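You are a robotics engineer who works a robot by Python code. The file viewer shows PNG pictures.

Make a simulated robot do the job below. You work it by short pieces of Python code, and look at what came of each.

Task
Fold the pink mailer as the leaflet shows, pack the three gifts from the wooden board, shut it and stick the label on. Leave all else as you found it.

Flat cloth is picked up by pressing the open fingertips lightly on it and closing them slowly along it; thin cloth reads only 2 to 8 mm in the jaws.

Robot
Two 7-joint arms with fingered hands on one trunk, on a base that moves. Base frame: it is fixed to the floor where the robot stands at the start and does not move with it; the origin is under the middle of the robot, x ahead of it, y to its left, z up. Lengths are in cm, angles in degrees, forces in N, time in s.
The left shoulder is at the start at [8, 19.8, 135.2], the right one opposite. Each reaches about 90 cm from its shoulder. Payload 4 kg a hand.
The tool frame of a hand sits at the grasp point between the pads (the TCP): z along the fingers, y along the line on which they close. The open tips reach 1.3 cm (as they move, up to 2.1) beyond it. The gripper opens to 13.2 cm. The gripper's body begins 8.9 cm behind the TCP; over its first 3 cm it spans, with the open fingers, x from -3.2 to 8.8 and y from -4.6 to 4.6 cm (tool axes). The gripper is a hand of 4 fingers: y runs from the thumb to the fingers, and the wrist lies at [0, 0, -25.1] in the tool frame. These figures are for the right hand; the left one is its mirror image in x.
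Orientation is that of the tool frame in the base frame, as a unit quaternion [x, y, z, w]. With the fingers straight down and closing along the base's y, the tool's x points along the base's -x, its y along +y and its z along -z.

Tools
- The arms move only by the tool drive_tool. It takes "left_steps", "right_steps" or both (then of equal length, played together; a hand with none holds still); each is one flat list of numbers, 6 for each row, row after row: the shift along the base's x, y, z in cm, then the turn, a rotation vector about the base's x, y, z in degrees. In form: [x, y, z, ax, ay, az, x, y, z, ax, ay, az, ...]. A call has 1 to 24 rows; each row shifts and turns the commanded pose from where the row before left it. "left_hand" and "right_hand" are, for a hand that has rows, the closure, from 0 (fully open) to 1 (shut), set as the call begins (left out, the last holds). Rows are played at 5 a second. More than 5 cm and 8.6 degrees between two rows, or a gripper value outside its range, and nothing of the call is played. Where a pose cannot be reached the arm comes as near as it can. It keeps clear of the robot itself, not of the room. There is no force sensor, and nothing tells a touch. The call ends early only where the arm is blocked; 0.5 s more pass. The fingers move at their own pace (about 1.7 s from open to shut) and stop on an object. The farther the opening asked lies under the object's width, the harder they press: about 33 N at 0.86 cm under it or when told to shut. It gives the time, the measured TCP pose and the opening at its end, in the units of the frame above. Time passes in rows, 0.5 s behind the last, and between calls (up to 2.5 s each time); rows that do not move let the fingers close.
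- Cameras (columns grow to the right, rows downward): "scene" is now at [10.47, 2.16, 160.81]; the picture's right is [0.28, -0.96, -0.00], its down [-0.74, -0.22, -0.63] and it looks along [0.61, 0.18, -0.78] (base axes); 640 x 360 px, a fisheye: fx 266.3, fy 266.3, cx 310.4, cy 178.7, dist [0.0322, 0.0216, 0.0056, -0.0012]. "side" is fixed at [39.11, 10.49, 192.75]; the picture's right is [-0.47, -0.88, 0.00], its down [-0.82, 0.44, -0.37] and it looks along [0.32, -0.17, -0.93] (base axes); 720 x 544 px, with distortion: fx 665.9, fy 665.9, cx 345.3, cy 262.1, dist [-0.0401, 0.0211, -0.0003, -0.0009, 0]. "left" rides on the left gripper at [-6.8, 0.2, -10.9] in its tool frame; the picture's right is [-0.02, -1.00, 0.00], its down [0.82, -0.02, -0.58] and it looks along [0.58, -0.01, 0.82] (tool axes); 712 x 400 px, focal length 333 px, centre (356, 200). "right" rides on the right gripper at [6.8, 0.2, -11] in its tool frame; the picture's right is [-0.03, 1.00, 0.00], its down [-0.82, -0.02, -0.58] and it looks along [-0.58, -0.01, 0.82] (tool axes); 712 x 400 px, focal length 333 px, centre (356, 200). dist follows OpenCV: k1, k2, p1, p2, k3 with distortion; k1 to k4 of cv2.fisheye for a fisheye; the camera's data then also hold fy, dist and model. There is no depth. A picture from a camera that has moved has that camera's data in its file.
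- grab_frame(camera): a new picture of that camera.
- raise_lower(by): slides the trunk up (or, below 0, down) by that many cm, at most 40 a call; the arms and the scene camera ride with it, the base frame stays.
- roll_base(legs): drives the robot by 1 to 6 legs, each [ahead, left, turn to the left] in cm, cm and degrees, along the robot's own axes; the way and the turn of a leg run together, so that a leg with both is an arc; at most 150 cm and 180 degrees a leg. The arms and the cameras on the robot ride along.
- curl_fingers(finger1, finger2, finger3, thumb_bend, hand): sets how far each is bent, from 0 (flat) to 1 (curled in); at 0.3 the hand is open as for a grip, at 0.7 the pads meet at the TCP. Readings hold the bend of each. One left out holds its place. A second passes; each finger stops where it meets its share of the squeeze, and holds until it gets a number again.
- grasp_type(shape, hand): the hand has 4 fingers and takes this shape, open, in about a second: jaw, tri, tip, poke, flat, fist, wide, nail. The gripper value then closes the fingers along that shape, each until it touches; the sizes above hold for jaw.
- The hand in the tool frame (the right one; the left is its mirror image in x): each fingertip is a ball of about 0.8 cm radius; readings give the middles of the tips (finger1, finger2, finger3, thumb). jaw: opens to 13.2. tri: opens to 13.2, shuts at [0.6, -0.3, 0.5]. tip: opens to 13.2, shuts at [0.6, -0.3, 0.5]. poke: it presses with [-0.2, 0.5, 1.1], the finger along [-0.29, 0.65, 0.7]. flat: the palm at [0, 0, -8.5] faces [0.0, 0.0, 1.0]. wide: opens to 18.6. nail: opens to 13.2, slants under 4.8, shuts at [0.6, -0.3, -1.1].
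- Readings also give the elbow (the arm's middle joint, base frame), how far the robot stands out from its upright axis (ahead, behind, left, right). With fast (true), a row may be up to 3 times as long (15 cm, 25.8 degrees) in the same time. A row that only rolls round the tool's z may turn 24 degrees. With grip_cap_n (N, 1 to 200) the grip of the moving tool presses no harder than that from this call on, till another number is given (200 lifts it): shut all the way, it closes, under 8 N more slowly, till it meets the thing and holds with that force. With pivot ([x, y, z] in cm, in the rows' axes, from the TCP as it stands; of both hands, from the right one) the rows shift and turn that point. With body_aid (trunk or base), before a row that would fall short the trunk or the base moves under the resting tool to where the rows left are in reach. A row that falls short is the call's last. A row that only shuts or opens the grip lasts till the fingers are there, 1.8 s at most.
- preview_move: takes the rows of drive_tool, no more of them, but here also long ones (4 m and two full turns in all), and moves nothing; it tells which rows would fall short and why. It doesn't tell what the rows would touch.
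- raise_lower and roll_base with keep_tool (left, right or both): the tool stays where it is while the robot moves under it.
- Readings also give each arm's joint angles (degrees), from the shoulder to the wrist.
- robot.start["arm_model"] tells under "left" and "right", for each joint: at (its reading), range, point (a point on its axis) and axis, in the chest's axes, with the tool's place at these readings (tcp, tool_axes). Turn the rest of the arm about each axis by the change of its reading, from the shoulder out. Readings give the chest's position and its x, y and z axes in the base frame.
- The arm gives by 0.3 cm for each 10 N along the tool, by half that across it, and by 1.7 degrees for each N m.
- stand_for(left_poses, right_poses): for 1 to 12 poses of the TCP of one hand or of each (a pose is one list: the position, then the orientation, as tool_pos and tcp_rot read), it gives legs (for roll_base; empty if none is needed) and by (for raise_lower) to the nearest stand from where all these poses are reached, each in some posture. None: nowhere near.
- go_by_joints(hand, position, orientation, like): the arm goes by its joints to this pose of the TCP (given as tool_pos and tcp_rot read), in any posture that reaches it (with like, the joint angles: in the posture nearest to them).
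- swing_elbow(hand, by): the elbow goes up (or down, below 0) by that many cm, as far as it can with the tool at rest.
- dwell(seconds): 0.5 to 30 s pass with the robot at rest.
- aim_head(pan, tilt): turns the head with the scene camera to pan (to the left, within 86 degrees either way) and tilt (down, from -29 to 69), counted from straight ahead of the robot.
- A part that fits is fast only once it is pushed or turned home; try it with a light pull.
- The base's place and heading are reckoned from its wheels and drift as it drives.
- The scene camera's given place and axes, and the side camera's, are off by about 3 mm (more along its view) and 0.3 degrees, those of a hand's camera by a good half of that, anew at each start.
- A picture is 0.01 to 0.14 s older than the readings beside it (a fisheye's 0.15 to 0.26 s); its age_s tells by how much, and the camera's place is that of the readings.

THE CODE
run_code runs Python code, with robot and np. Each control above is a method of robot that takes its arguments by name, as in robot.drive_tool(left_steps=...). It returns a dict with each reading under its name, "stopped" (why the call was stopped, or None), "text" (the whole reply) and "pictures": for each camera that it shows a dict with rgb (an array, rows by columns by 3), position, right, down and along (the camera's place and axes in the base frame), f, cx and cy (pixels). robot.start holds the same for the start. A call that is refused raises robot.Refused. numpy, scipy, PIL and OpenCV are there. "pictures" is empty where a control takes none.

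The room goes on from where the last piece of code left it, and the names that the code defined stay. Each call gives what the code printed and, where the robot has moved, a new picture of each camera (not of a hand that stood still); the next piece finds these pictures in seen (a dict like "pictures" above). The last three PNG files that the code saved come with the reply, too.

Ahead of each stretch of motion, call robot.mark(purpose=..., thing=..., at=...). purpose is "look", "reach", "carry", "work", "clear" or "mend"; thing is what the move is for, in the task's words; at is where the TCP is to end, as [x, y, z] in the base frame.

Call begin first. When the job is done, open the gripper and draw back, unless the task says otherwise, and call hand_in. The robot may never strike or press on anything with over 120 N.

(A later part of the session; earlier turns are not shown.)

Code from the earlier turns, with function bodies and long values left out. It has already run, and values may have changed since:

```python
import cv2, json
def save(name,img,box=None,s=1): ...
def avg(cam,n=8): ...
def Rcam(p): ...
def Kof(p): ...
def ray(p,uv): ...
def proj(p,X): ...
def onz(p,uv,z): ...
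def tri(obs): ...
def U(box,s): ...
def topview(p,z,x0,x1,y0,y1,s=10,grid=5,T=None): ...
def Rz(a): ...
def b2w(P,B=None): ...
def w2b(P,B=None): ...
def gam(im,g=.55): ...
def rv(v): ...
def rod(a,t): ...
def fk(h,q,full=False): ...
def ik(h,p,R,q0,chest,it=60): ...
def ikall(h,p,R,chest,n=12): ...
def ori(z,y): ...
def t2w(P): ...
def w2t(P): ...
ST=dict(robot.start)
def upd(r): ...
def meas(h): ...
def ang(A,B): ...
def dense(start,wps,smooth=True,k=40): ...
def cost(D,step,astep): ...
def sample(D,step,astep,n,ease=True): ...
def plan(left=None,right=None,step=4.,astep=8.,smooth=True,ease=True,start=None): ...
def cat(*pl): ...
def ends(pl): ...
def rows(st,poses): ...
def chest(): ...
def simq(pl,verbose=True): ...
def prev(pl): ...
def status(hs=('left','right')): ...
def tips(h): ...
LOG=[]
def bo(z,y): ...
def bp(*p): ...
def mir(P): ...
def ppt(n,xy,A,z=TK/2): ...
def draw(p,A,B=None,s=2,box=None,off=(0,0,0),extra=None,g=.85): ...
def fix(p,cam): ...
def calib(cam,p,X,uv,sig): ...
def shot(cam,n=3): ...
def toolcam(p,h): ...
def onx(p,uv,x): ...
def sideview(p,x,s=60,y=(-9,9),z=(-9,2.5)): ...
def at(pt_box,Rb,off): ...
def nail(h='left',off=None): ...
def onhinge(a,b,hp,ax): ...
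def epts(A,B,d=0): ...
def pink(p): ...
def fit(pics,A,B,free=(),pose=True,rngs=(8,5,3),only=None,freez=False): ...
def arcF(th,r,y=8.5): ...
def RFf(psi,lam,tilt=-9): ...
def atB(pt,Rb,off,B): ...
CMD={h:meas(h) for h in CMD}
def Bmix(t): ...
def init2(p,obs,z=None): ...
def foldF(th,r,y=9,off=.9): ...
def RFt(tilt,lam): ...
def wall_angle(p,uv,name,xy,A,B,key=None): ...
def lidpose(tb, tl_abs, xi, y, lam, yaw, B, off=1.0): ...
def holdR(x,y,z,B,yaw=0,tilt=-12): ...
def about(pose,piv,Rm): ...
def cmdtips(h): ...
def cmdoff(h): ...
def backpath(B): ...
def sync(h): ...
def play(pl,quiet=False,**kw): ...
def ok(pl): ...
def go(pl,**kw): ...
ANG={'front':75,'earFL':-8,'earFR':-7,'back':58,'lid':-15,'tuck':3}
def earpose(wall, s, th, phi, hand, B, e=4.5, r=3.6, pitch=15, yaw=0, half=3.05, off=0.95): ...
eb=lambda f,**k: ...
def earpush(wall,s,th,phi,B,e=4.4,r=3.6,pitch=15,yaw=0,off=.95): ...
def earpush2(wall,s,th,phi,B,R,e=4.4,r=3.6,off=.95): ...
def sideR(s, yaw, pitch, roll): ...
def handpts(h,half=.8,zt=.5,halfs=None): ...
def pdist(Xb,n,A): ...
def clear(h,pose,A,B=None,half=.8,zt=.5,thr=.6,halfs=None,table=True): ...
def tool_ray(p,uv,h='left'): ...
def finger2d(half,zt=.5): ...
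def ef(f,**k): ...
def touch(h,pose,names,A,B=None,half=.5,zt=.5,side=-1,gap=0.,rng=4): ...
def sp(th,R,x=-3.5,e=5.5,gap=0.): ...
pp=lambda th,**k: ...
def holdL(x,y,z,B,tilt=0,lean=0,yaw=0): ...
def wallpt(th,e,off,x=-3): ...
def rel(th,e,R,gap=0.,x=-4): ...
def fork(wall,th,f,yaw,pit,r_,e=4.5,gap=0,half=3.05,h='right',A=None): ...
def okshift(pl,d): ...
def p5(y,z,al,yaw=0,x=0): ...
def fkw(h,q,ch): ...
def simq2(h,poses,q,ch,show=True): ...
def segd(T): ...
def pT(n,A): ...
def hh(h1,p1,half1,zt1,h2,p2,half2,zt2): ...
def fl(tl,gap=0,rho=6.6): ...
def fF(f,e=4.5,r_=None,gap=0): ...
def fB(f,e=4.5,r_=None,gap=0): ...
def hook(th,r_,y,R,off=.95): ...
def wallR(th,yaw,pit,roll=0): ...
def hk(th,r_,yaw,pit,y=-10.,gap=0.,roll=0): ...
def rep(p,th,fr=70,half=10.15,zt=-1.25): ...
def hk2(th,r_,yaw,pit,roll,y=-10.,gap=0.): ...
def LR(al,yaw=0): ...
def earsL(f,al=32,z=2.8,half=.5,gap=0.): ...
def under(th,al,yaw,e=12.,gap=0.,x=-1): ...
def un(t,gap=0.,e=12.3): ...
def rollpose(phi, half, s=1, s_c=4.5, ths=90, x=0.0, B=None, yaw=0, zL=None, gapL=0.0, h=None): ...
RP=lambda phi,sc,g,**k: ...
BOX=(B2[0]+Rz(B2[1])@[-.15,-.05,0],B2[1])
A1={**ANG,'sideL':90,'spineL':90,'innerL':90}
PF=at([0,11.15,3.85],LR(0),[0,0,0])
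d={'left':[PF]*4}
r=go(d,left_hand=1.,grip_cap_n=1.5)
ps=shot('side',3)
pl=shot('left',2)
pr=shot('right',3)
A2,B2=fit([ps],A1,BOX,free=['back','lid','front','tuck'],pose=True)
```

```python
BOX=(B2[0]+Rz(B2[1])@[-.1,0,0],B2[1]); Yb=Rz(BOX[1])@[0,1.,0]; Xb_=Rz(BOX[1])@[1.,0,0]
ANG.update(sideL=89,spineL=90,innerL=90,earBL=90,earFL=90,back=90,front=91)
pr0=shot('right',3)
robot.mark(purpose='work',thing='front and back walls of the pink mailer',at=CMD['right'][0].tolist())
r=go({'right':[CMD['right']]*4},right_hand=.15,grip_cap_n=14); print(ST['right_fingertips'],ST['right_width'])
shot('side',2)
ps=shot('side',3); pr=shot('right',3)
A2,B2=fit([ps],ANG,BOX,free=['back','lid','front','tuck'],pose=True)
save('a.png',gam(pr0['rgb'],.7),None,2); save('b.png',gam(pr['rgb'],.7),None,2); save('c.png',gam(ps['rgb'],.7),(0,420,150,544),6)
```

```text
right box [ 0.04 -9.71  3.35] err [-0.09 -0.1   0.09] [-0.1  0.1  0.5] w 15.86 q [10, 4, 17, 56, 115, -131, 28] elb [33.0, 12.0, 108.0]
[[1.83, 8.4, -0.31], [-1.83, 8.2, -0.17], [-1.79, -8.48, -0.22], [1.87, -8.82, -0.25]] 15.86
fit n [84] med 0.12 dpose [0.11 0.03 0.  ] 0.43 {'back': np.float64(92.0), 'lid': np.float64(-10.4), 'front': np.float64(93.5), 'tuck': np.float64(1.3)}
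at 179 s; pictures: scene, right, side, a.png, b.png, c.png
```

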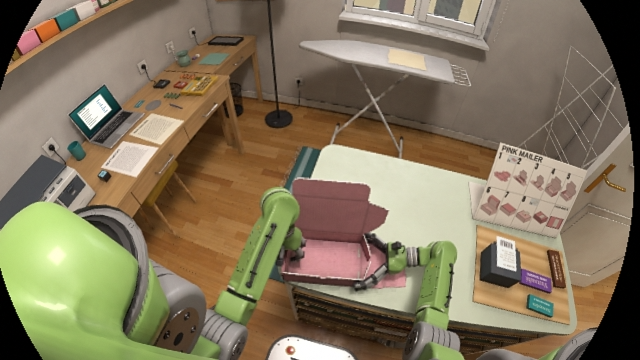

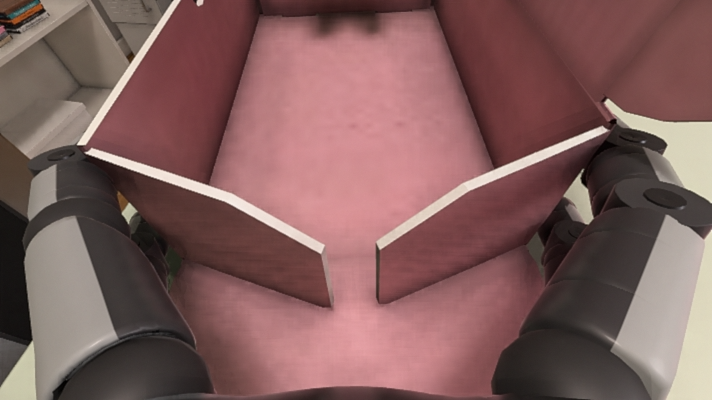

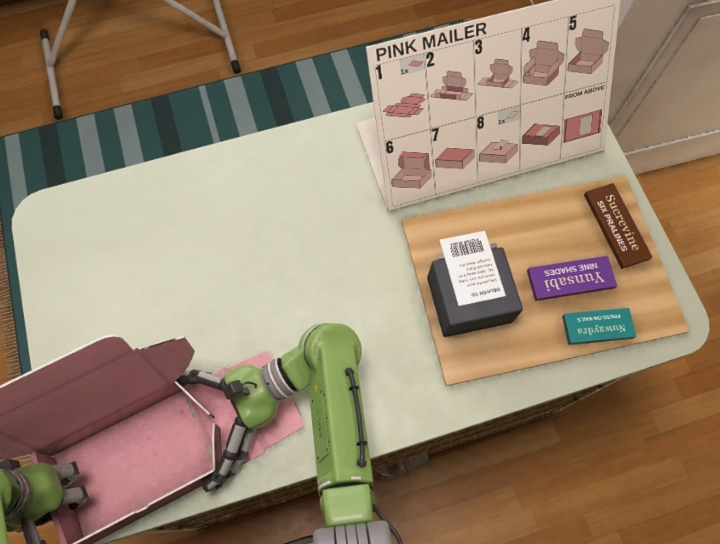

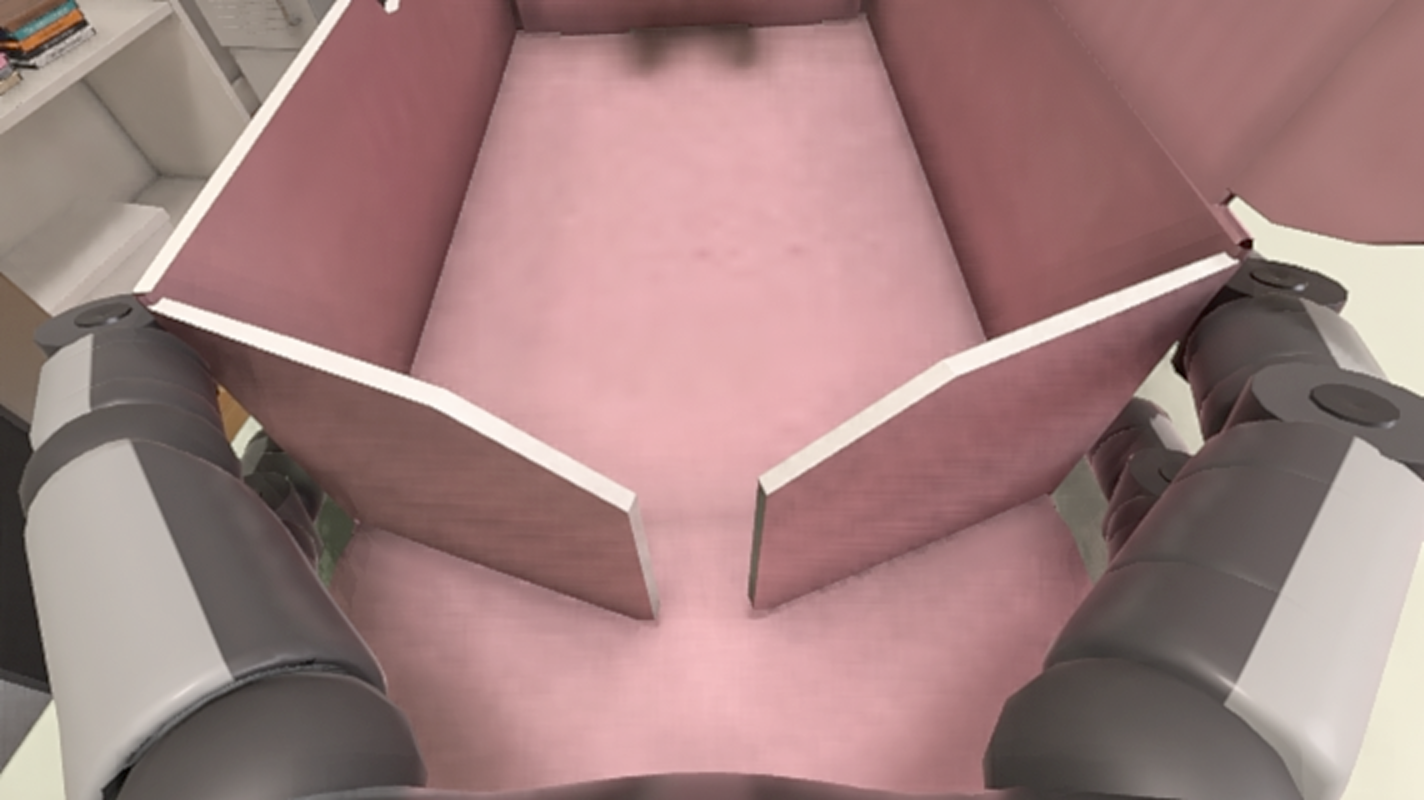

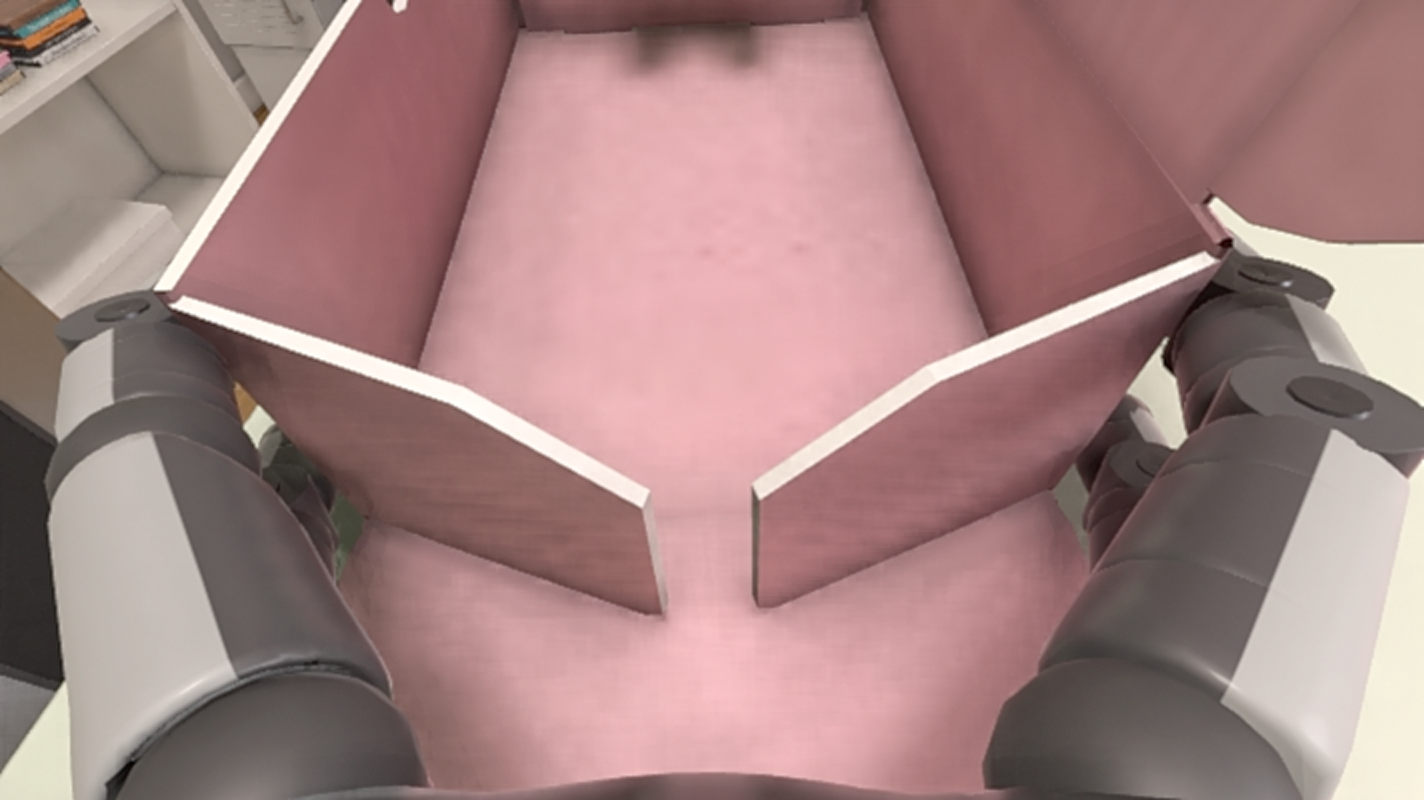

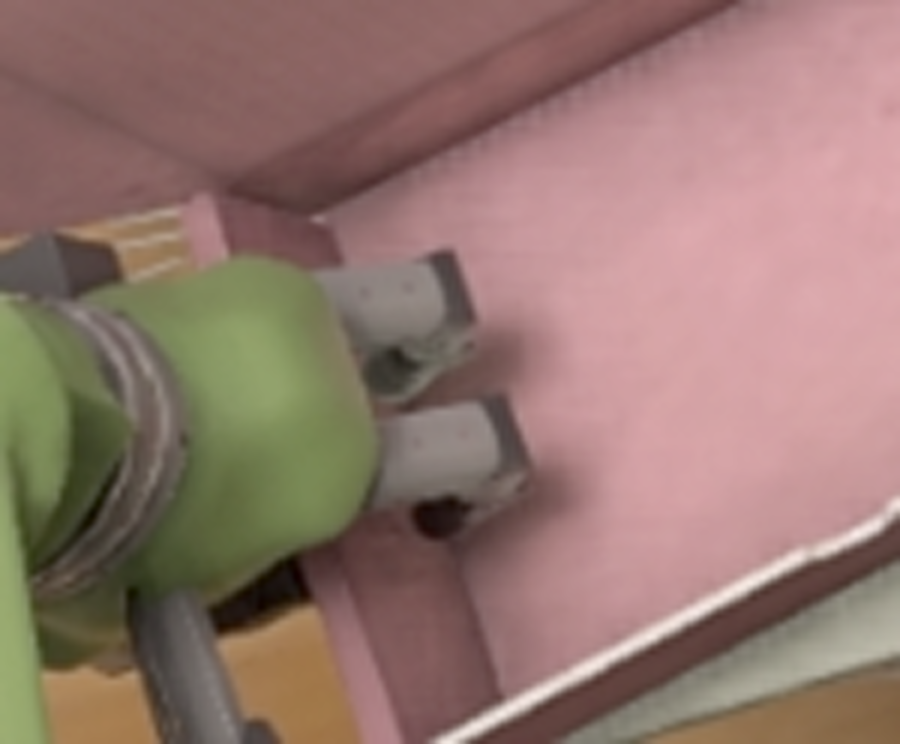

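```python
BOX=(B2[0]+Rz(B2[1])@[-.1,0,0],B2[1]); Yb=Rz(BOX[1])@[0,1.,0]; Xb_=Rz(BOX[1])@[1.,0,0]
PL=at([0.05,11.3,3.8],LR(0),[0,0,0])
s0=CMD['right']
a={'right':[s0,s0]+plan(right=[(s0[0]-7*Yb+[0,0,1.],s0[1])],step=2.5)['right']}; a['left']=[PL]*len(a['right'])
RU=sideR(-1,8,16,0)
b=plan(right=[at([-.5,-29.5,3.6],RU,[0,0,0])],start=ends(a),step=2.2)
simq({'right':a['right']+b['right']}); print(ok(a))
print(w2t(b['right'][-1][0]-25*b['right'][-1][1][:,2]).round(1),clear('right',b['right'][-1],ANG,half=.5,thr=1.5))
robot.mark(purpose='reach',thing='right side flap of the pink mailer',at=b['right'][-1][0].tolist())
r=go(a,left_hand=1.,right_hand=0.02,grip_cap_n=22); r=go(b,right_hand=1.)
print(ST['left_fingertips'],ST['right_fingertips'])
ps=shot('side',3); pr=shot('right',3)
A2,B2=fit([ps],{**ANG,'back':85,'front':85},BOX,free=['back','lid','front','tuck'],pose=True)
save('a.png',draw(pr,A2,B2,2)); save('c.png',draw(ps,A2,B2,3,(0,310,330,544)))
```

```text
right n 13 ikerr 0.02 end [  35.   33.    2.   28.  118. -150.   23.] min [  10.    4.    2.   28.  114. -152.   23.] max [  35.   33.   18.   55.  123. -130.   33.]
True
[ 15.8 -25.4  96.3] {'TABLE': ('f2T', 0.9)}
right box [  0.13 -16.7    4.22] err [ 0.07 -0.07 -0.04] [ 0.2 -0.   0.2] w 18.23 q [19, 9, 19, 48, 121, -144, 34] elb [35.0, 9.0, 109.0]
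left box [ 0.14 11.31  3.95] err [0.09 0.01 0.15] [0.  0.1 0.2] w 1.14 q [-4, -37, 62, 77, 46, -129, -29] elb [31.0, 54.0, 112.0]
STOPPED: stopped in row 7 (right hand): the arm was blocked; the commanded pose is now the measured one
!! ['stopped in row 7 (right hand): the arm was blocked; the commanded pose is now the measured one']
right box [ -0.33 -25.31   3.92] err [-0.   -0.03  0.05] [0. 0. 0.] w 14.02 q [30, 20, 14, 34, 123, -152, 30] elb [37.0, 4.0, 111.0]
Traceback (most recent call last):
  File "code123", line 10, in <module>
    r=go(a,left_hand=1.,right_hand=0.02,grip_cap_n=22); r=go(b,right_hand=1.)
                                                          ~~^^^^^^^^^^^^^^^^^
  File "code54", line 27, in go
    assert ok(pl); r=play(pl,**kw); assert not r['bad']; return r
                                           ^^^^^^^^^^^^
AssertionError
at 183 s; pictures: scene, right, left, side
```

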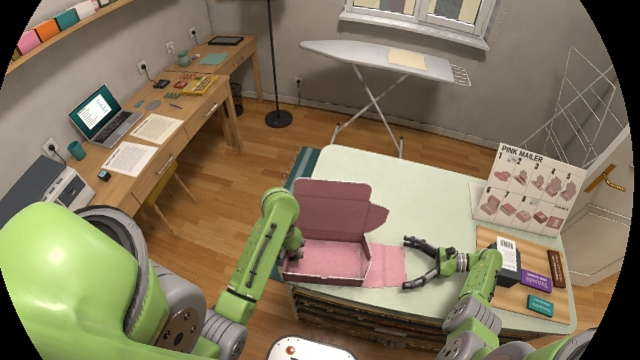

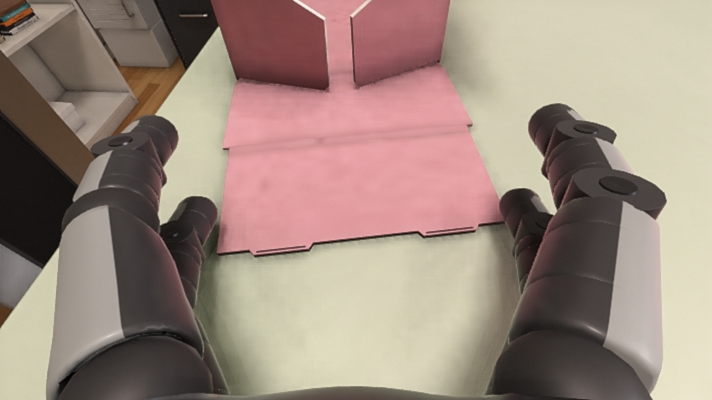

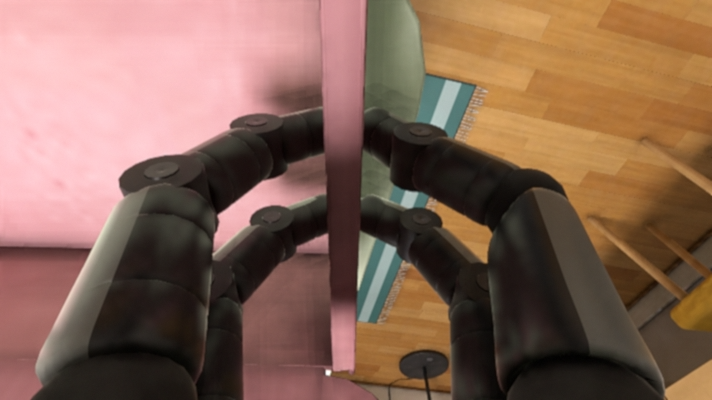

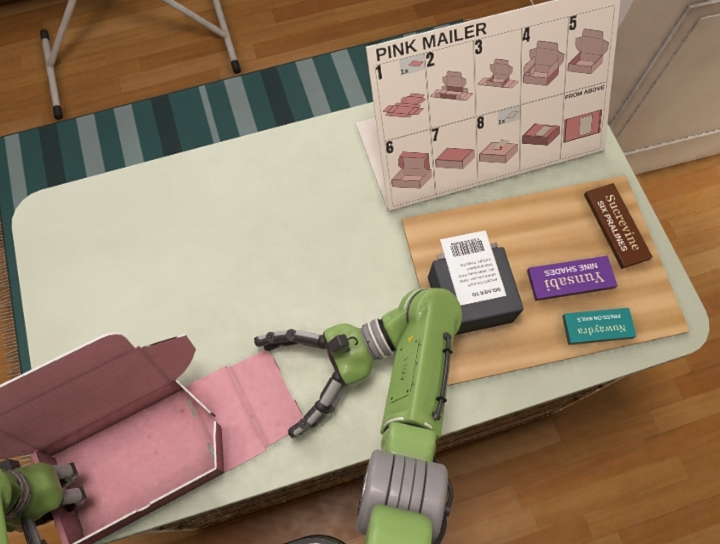

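```python
print(LOG[-1][-700:])
old=ps; ps=shot('side',4); pc=shot('scene',3)
save('a.png',np.hstack([gam(old['rgb'],.7)[200:400,380:600],gam(ps['rgb'],.7)[200:400,380:600]]),None,3)
dif=np.abs(cv2.GaussianBlur(old['rgb'],(3,3),0).astype(int)-cv2.GaussianBlur(ps['rgb'],(3,3),0)).sum(2); save('b.png',np.clip(dif*3,0,255).astype(np.uint8),(380,150,720,400),3)
save('c.png',gam(pc['rgb'],.7),(400,200,560,340),6)
ch=chest(); _,_,pj,ax=fk('right',np.array(ST['right_joint angles'],float),True); print(np.array([w2t(ch[0]+Rz(ch[1])@p) for p in pj]).round(1))
```

```text
right_shape: wide
right_bend: [0.27, 0.29, 0.29, 0.2]
right_fingertips: [[1.77, 7.65, 0.28], [-1.73, 7.52, 0.48], [-1.81, -7.53, 0.38], [1.92, -7.78, 0.32]]
right_joint angles: [30.4, 20.3, 14.3, 34.3, 123.2, -152.3, 30.5]
right_elbow: [37.11, 3.56, 111.14]
right joints allow a turn about the tool's z of: [160.0, -210.0]
trunk travel left (down, up): [-79.7, 4.3]
robot x, y, heading: [18.71, 36.41, -10.1]
stands out: [54.0, 27.5, 27.5, 48.5]
chest position: [19.16, 36.18, 138.86]
chest axes: [[0.9844, -0.1761, -0.0018], [0.1761, 0.9844, 0.0001], [0.0017, -0.0005, 1.0]]
head pan, tilt: [16.3, 50.8]
stopped in row 7 (right hand): the arm was blocked; the commanded pose is now the measured one
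[[-23.3   1.6 148.9]
 [-23.2   1.6 138.9]
 [-18.2  -1.3 123.1]
 [ -7.4  -7.6 111.4]
 [ -0.6 -11.6 104.5]
 [ 16.1 -21.3  97. ]
 [ 15.5 -14.6  95.1]]
at 186 s; pictures: a.png, b.png, c.png
```

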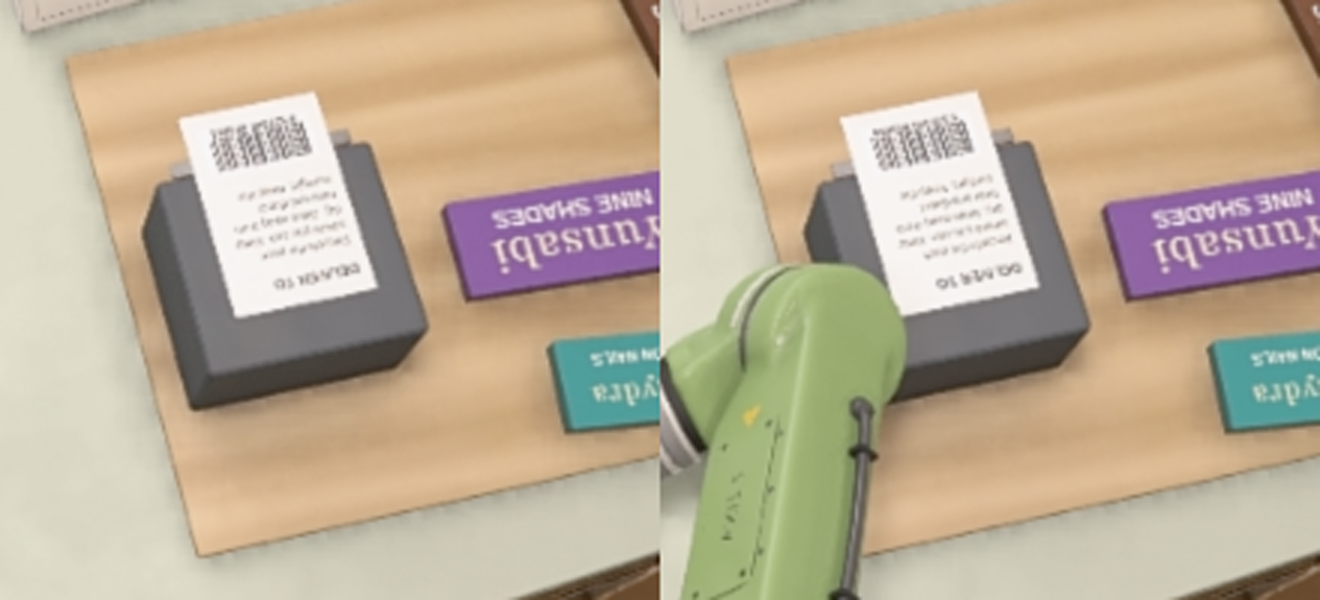

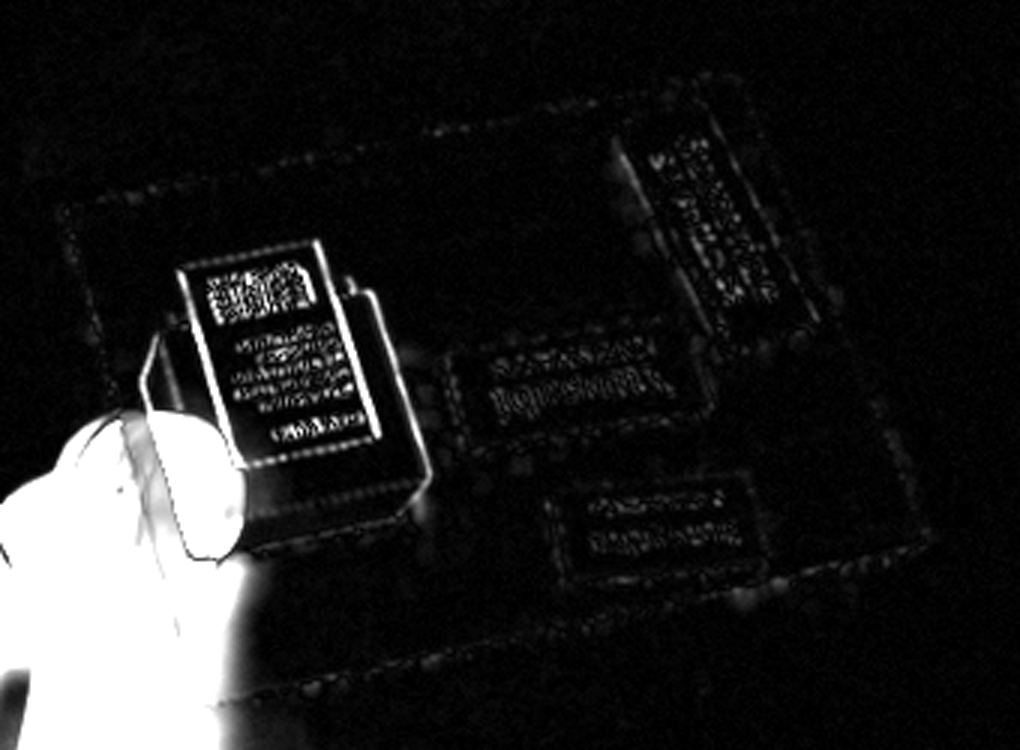

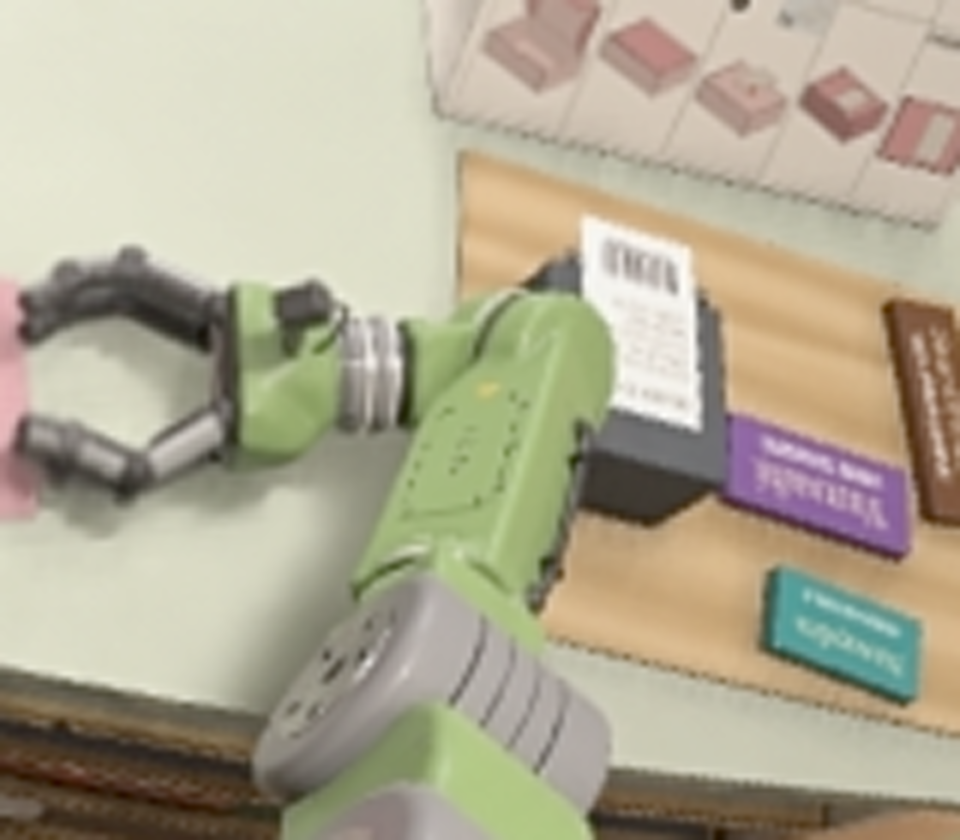

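```python
print([w2t(onz(ps,uv,z)).round(1) for uv,z in (((432.5,260),93.7),((503.5,247),93.7),((522,308),93.7),((446,325),93.7),((443,336),86.2),((428,276),86.2))])
OBS={'printer':([12.8,-40,85],[30,-24.3,94.4]),'leaflet':([39,-68,85],[58,-23,112])}
def w2tv(W):
    W=np.atleast_2d(W); o=w2t(np.zeros(3)); ex=w2t(np.array([1.,0,0]))-o; ey=w2t(np.array([0,1.,0]))-o; return o+W[:,:1]*ex+W[:,1:2]*ey+W[:,2:]*[0,0,1]
def envchk(pl,half=.8,thr=2.,skip=()):
    ch=chest(); res={}
    for h,ps_ in pl.items():
        q=np.array(ST[h+'_joint angles'],float)
        for i,(p,R) in enumerate(ps_):
            q,e=ik(h,p,R,q,ch); pj=ch[0]+fk(h,q,True)[2]@Rz(ch[1]).T
            P,Rr,N=handpts(h,half,.5); W=np.vstack([p+P@R.T,np.linspace(pj[3],pj[4],3),np.linspace(pj[4],pj[5],6)[1:]]); Rr=np.r_[Rr,[7,6.5,5.5],[5]*4,6.5]; N=np.r_[N,['elbow']*3,['fore']*5]
            T=w2tv(W)
            for nm,(lo,hi) in {**OBS,'table':([0,-75,0],[62.5,41.4,85.85])}.items():
                if nm in skip: continue
                d=np.linalg.norm(np.maximum(np.maximum(np.array(lo)-T,T-np.array(hi)),0),axis=1)-Rr
                if nm=='table': d=d[-9:]; Nn=N[-9:]
                else: Nn=N
                j=d.argmin()
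                if d[j]<thr and d[j]<res.get((h,nm),(9e9,))[0]: res[(h,nm)]=(round(float(d[j]),1),str(Nn[j]),i)
    return res
_go=go
def go(pl,half=3.,skip=(),**kw):
    c=envchk(pl,half,thr=.8,skip=skip); assert not c,c
    return _go(pl,**kw)
print(envchk({'right':[CMD['right']]},7.6,5),envchk({'right':[b['right'][-1]]},.5,5))
ps2=ps; A2,B2=fit([ps],{**ANG,'back':85,'front':85},BOX,free=['back','lid','front','tuck'],pose=True)
pr=shot('right',3); save('a.png',draw(pr,A2,B2,2)); save('c.png',draw(ps,A2,B2,3,(0,310,330,544)))
RU=sideR(-1,40,16,0)
b=plan(right=[at([-1.5,-27,4.3],sideR(-1,28,18,0),[0,0,0]),at([-2.5,-28.8,3.5],RU,[0,0,0])],step=2,astep=5); simq(b); print(ok(b),envchk(b,4,5),len(b['right']))
print([clear('right',p,ANG,half=7.5,thr=.6) for p in b['right']])
```

```text
[array([[ 25.5, -26.2,  93.7]]), array([[ 24.2, -38. ,  93.7]]), array([[ 13.7, -36.8,  93.7]]), array([[ 14.7, -24.4,  93.7]]), array([[ 14.8, -25. ,  86.2]]), array([[ 25.5, -26.3,  86.2]])]
{('right', 'printer'): (-2.6, 'fore', 0), ('right', 'table'): (4.4, 'wrist', 0)} {('right', 'printer'): (-4.5, 'wrist', 0), ('right', 'table'): (4.0, 'wrist', 0)}
fit n [101] med 0.19 dpose [ 0.29 -0.26  0.  ] 0.04 {'back': np.float64(92.6), 'lid': np.float64(-11.3), 'front': np.float64(78.1), 'tuck': np.float64(2.5)}
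right n 8 ikerr 0.01 end [  45.   -9.   22.   63.  115. -126.   27.] min [  31.   -9.   16.   37.  115. -150.   27.] max [  45.   17.   23.   63.  123. -126.   33.]
True {('right', 'printer'): (-2.6, 'fore', 0), ('right', 'table'): (3.9, 'wrist', 7)} 8
[{}, {}, {}, {}, {}, {}, {}, {}]
at 187 s; pictures: scene, right, side, a.png, c.png
```

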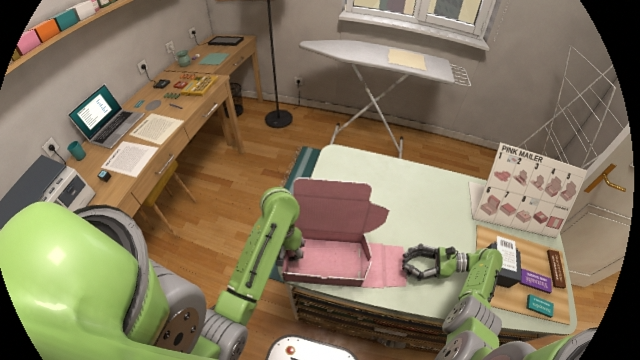

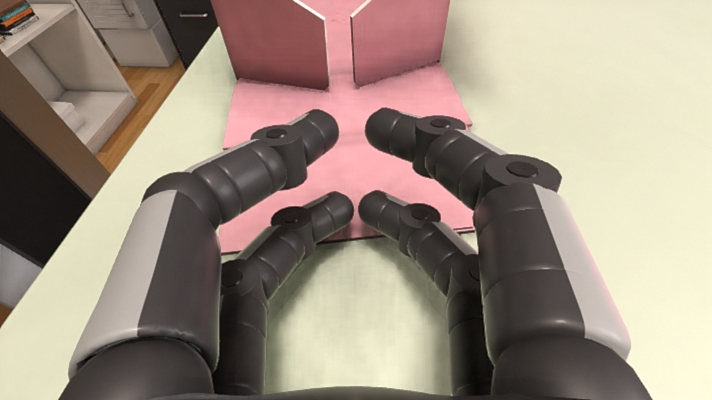

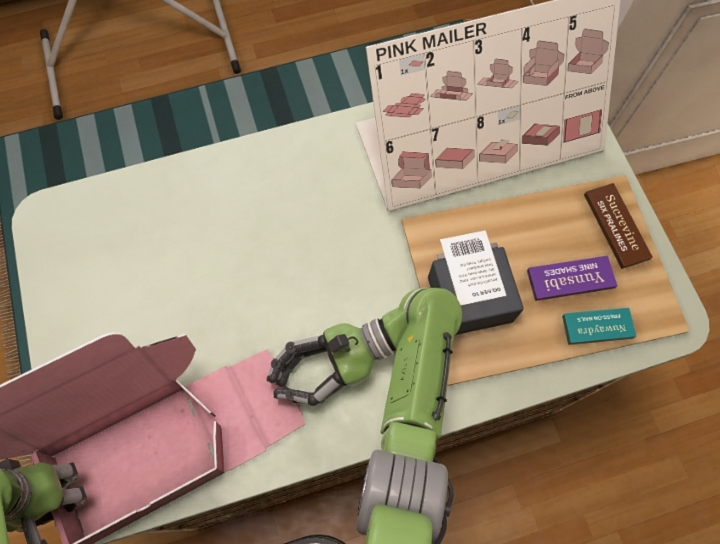

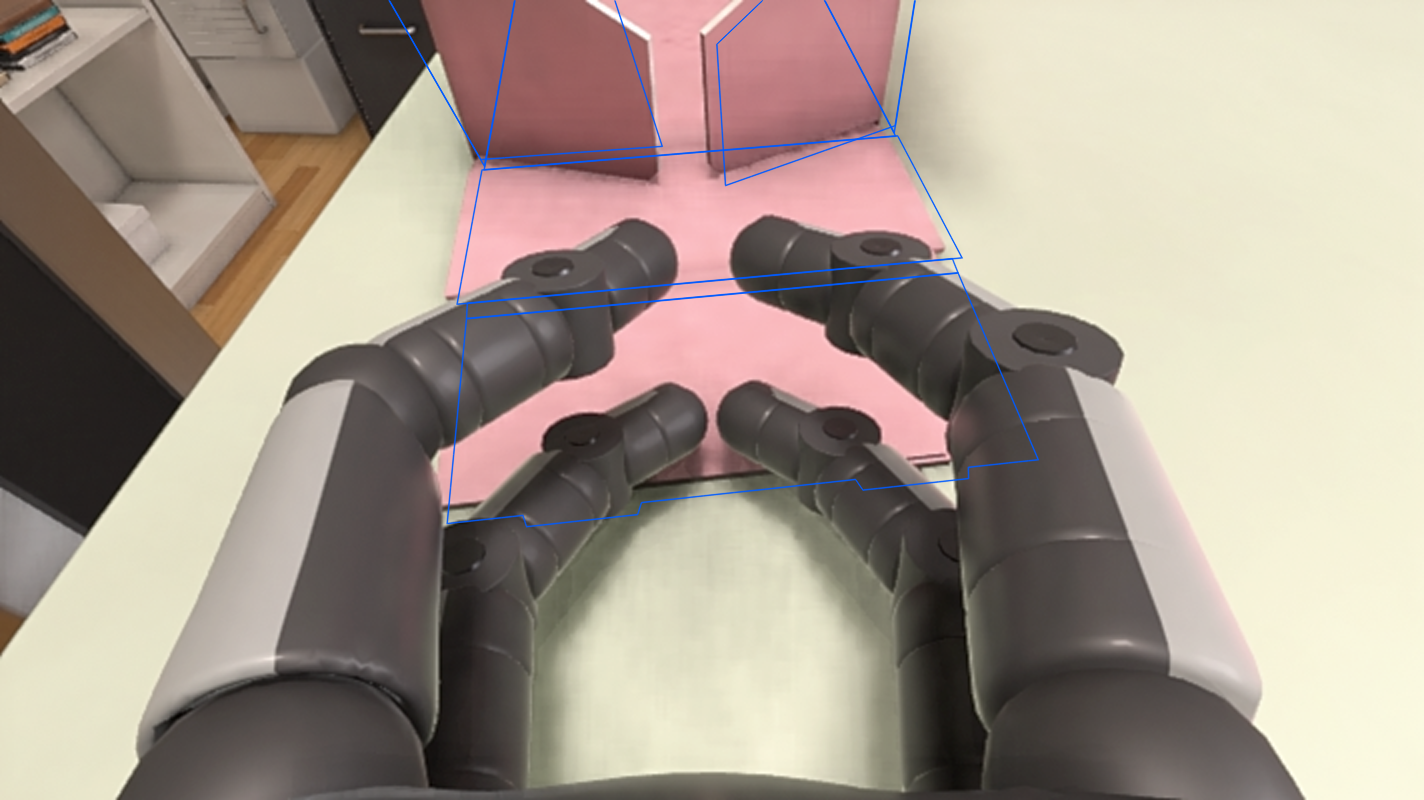

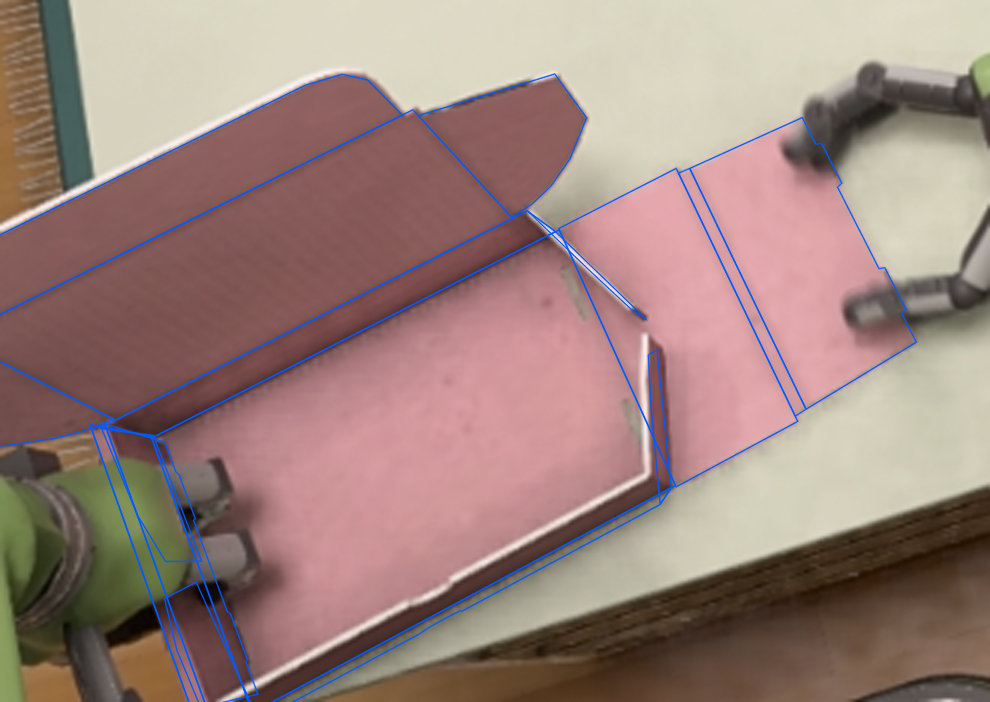

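```python
BOX=(B2[0]+Rz(B2[1])@[-.3,.2,0],B2[1]); Yb=Rz(BOX[1])@[0,1.,0]; Xb_=Rz(BOX[1])@[1.,0,0]
ANG.update(back=92,front=92,earBR=69,earFR=68)
RE=sideR(-1,0,20,0)
def earsR(f,z=3.15,half=1.9,gap=0.):
    A={**ANG,'earBR':f,'earFR':f}; P,Rr,N=handpts('right',half,.5)
    for y in np.arange(-24,-8,.04):
        p=atB([0,y,z],RE,[0,0,.5],BOX); Xb=(p[0]+P@p[1].T-BOX[0])@Rz(BOX[1])
        if min((pdist(Xb,n,A)-Rr).min() for n in('earBR','earFR'))<=gap: return p
E0=earsR(68,gap=1.); E1=earsR(102); print(w2b(E0[0]).round(1),w2b(E1[0]).round(1),clear('right',E1,{**ANG,'earBR':102,'earFR':102},half=1.9,thr=1.))
a=plan(right=[E0],step=2.2); b=plan(right=[E1],step=1.2,start=ends(a)); P=cat(a,b); simq(P); print(ok(P),envchk(P,2,3))
robot.mark(purpose='work',thing='right ears of the pink mailer',at=E1[0].tolist())
r=go(P,skip=('printer',),right_hand=.87,grip_cap_n=200); print(ST['right_fingertips']); status(['left'])
ps=shot('side',3); pr=shot('right',2)
A2,B2=fit([ps],{**ANG,'earBR':100,'earFR':100},BOX,free=['back','lid','front','tuck'],pose=True)
save('a.png',draw(pr,A2,BOX,2)); save('c.png',draw(ps,A2,B2,3,(0,310,330,544)))
```

```text
[  0.  -16.7   3.3] [ -0.  -12.2   3.3] {'floor': ('f2T', 0.6), 'earFR': ('thT', -0.0), 'earBR': ('f1T', -0.0), 'sideR': ('f2T', 0.4), 'TABLE': ('f2T', 0.6)}
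right n 10 ikerr 0.02 end [  13.    5.   19.   52.  115. -136.   30.] min [  13.    5.   15.   36.  115. -151.   30.] max [  29.   19.   19.   52.  122. -136.   31.]
True {('right', 'printer'): (-1.6, 'fore', 0)}
right box [ -0.24 -12.34   3.26] err [-0.24 -0.11 -0.06] [-0.3 -0.1  0.2] w 2.41 q [13, 4, 21, 51, 115, -137, 30] elb [34.0, 11.0, 109.0]
[[1.84, 2.02, 0.55], [-1.69, 2.02, 0.52], [-1.77, -1.96, 0.41], [1.88, -2.06, 0.45]]
left box [ 0.08 11.43  3.88] err [0.   0.01 0.03] [0. 0. 0.] w 1.15 q [-4, -37, 62, 77, 46, -129, -28] elb [31.0, 54.0, 112.0]
fit n [92] med 0.17 dpose [ 0.28 -0.16  0.  ] 0.1 {'back': np.float64(92.7), 'lid': np.float64(-11.6), 'front': np.float64(74.6), 'tuck': np.float64(2.8)}
at 189 s; pictures: scene, right, side, a.png, c.png
```

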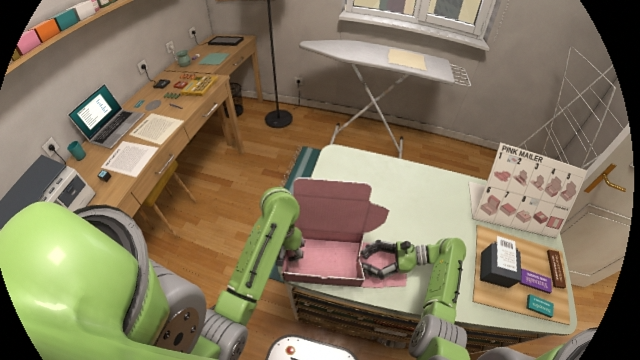

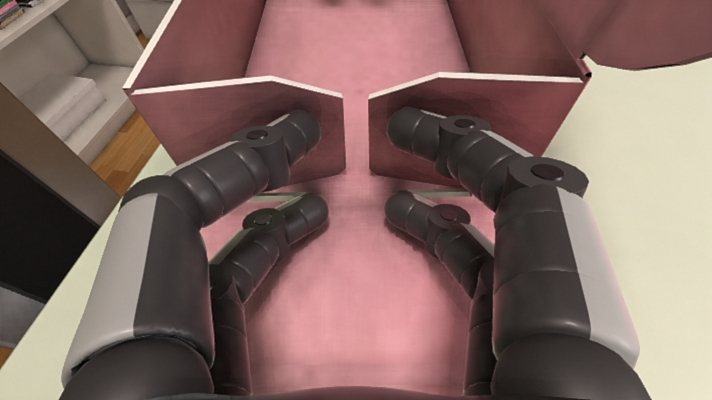

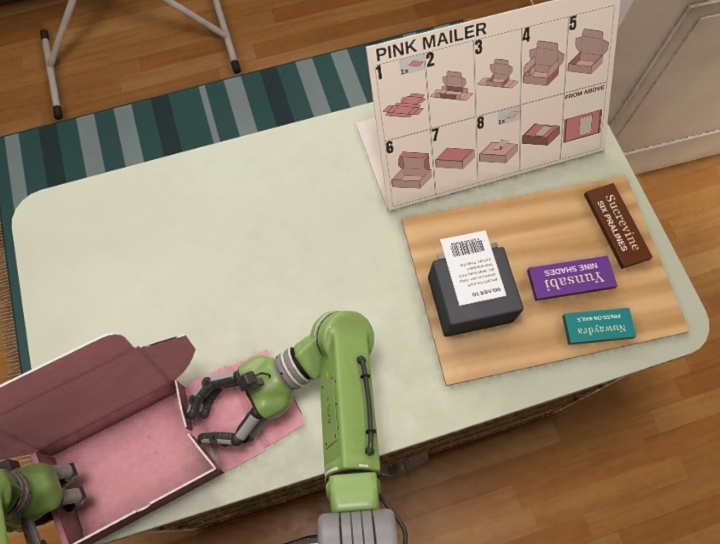

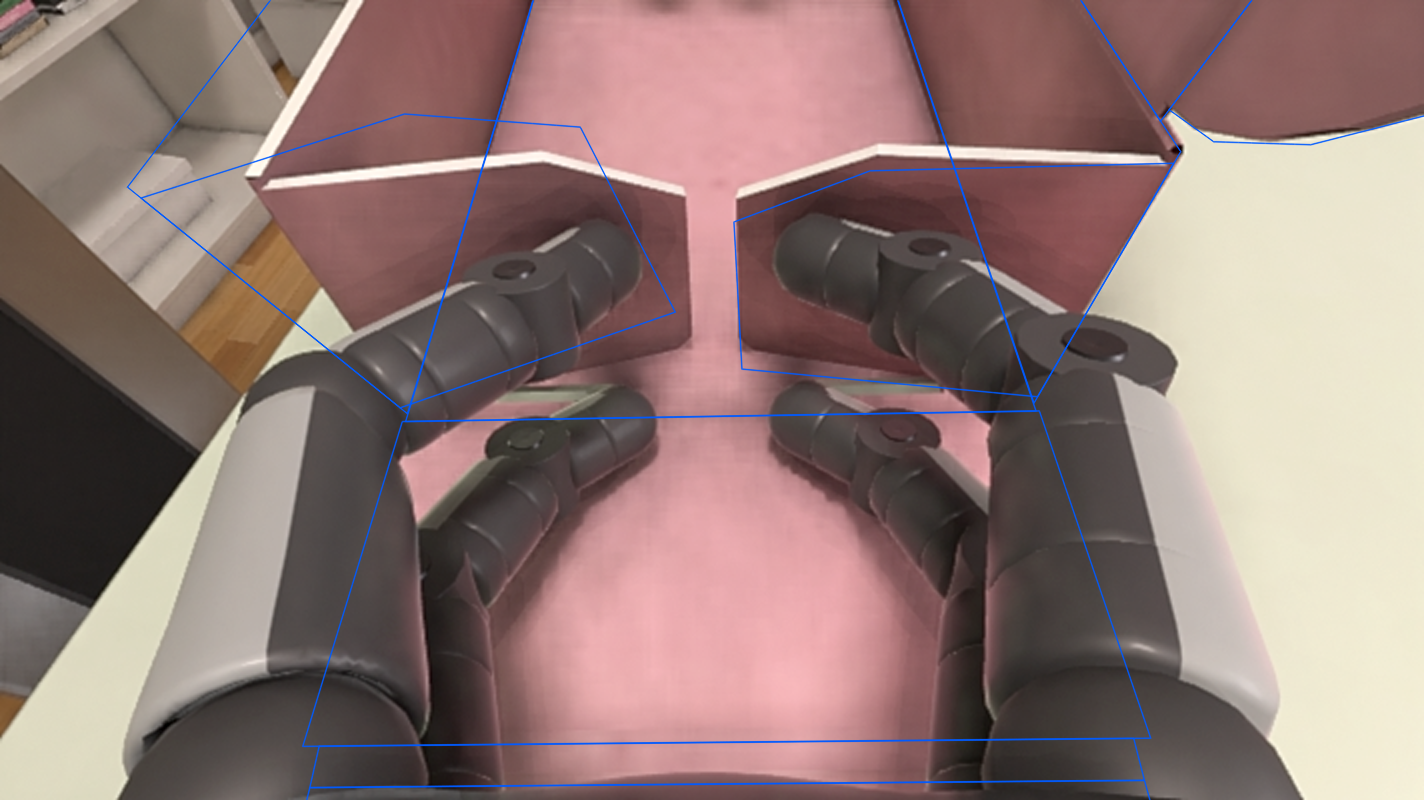

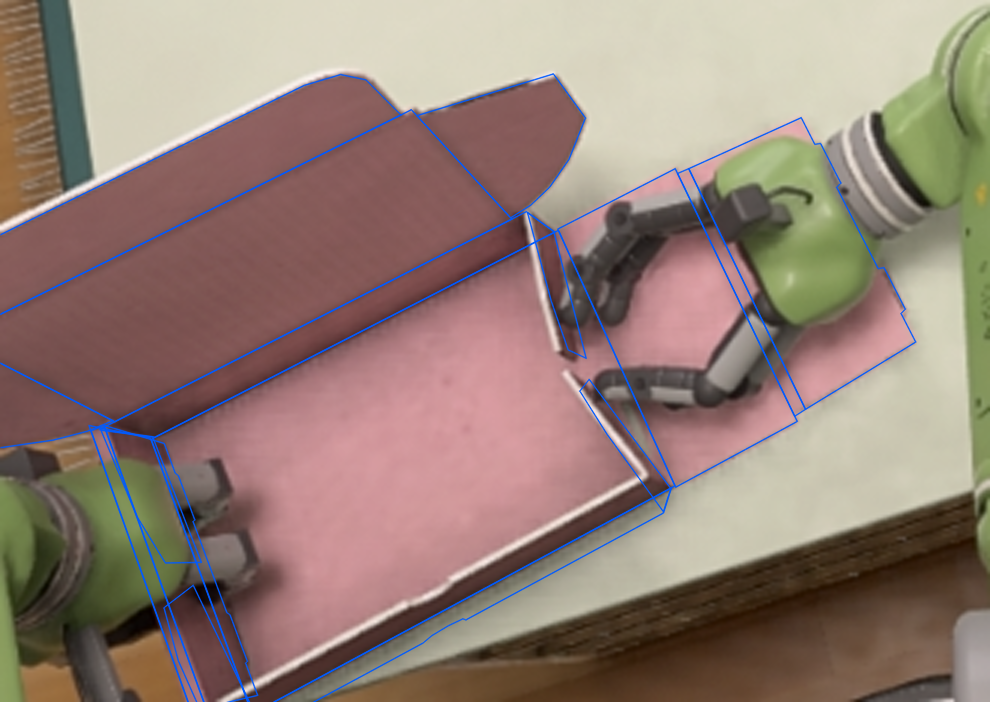

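```python
ANG.update(earBR=104,earFR=104)
RU=sideR(-1,42,16,0)
b=plan(right=[at([-.3,-17,3.7],sideR(-1,10,19,0),[0,0,0]),at([-1.5,-24,3.8],sideR(-1,32,17,0),[0,0,0]),at([-2.5,-28.8,3.5],RU,[0,0,0])],step=3.5,astep=7); simq(b); print(envchk(b,2,6))
print([clear('right',p,ANG,half=1.5,thr=.5) for p in b['right']])
robot.mark(purpose='reach',thing='right side flap of the pink mailer',at=b['right'][-1][0].tolist())
r=go(b,right_hand=.97); print(ST['right_fingertips'])
ps=shot('side',3); pr=shot('right',2)
save('a.png',draw(pr,ANG,BOX,2)); save('c.png',draw(ps,ANG,B2,3,(0,310,330,544)))
```

```text
right n 8 ikerr 0.00 end [  45.  -10.   23.   64.  114. -123.   26.] min [  16.  -10.   21.   52.  114. -136.   26.] max [  45.    3.   24.   64.  116. -123.   30.]
{('right', 'table'): (3.9, 'wrist', 7), ('right', 'printer'): (3.2, 'fore', 3)}
[{}, {}, {}, {}, {}, {}, {}, {}]
right box [ -2.37 -29.04   3.46] err [ 0.13 -0.24 -0.04] [-0.4  0.2  0. ] w 0.58 q [45, -11, 25, 63, 114, -123, 26] elb [26.0, 12.0, 107.0]
[[1.81, 1.08, 0.5], [-1.83, 1.06, 0.5], [-1.8, -1.04, 0.46], [1.94, -1.12, 0.52]]
at 191 s; pictures: scene, right, side, a.png, c.png
```

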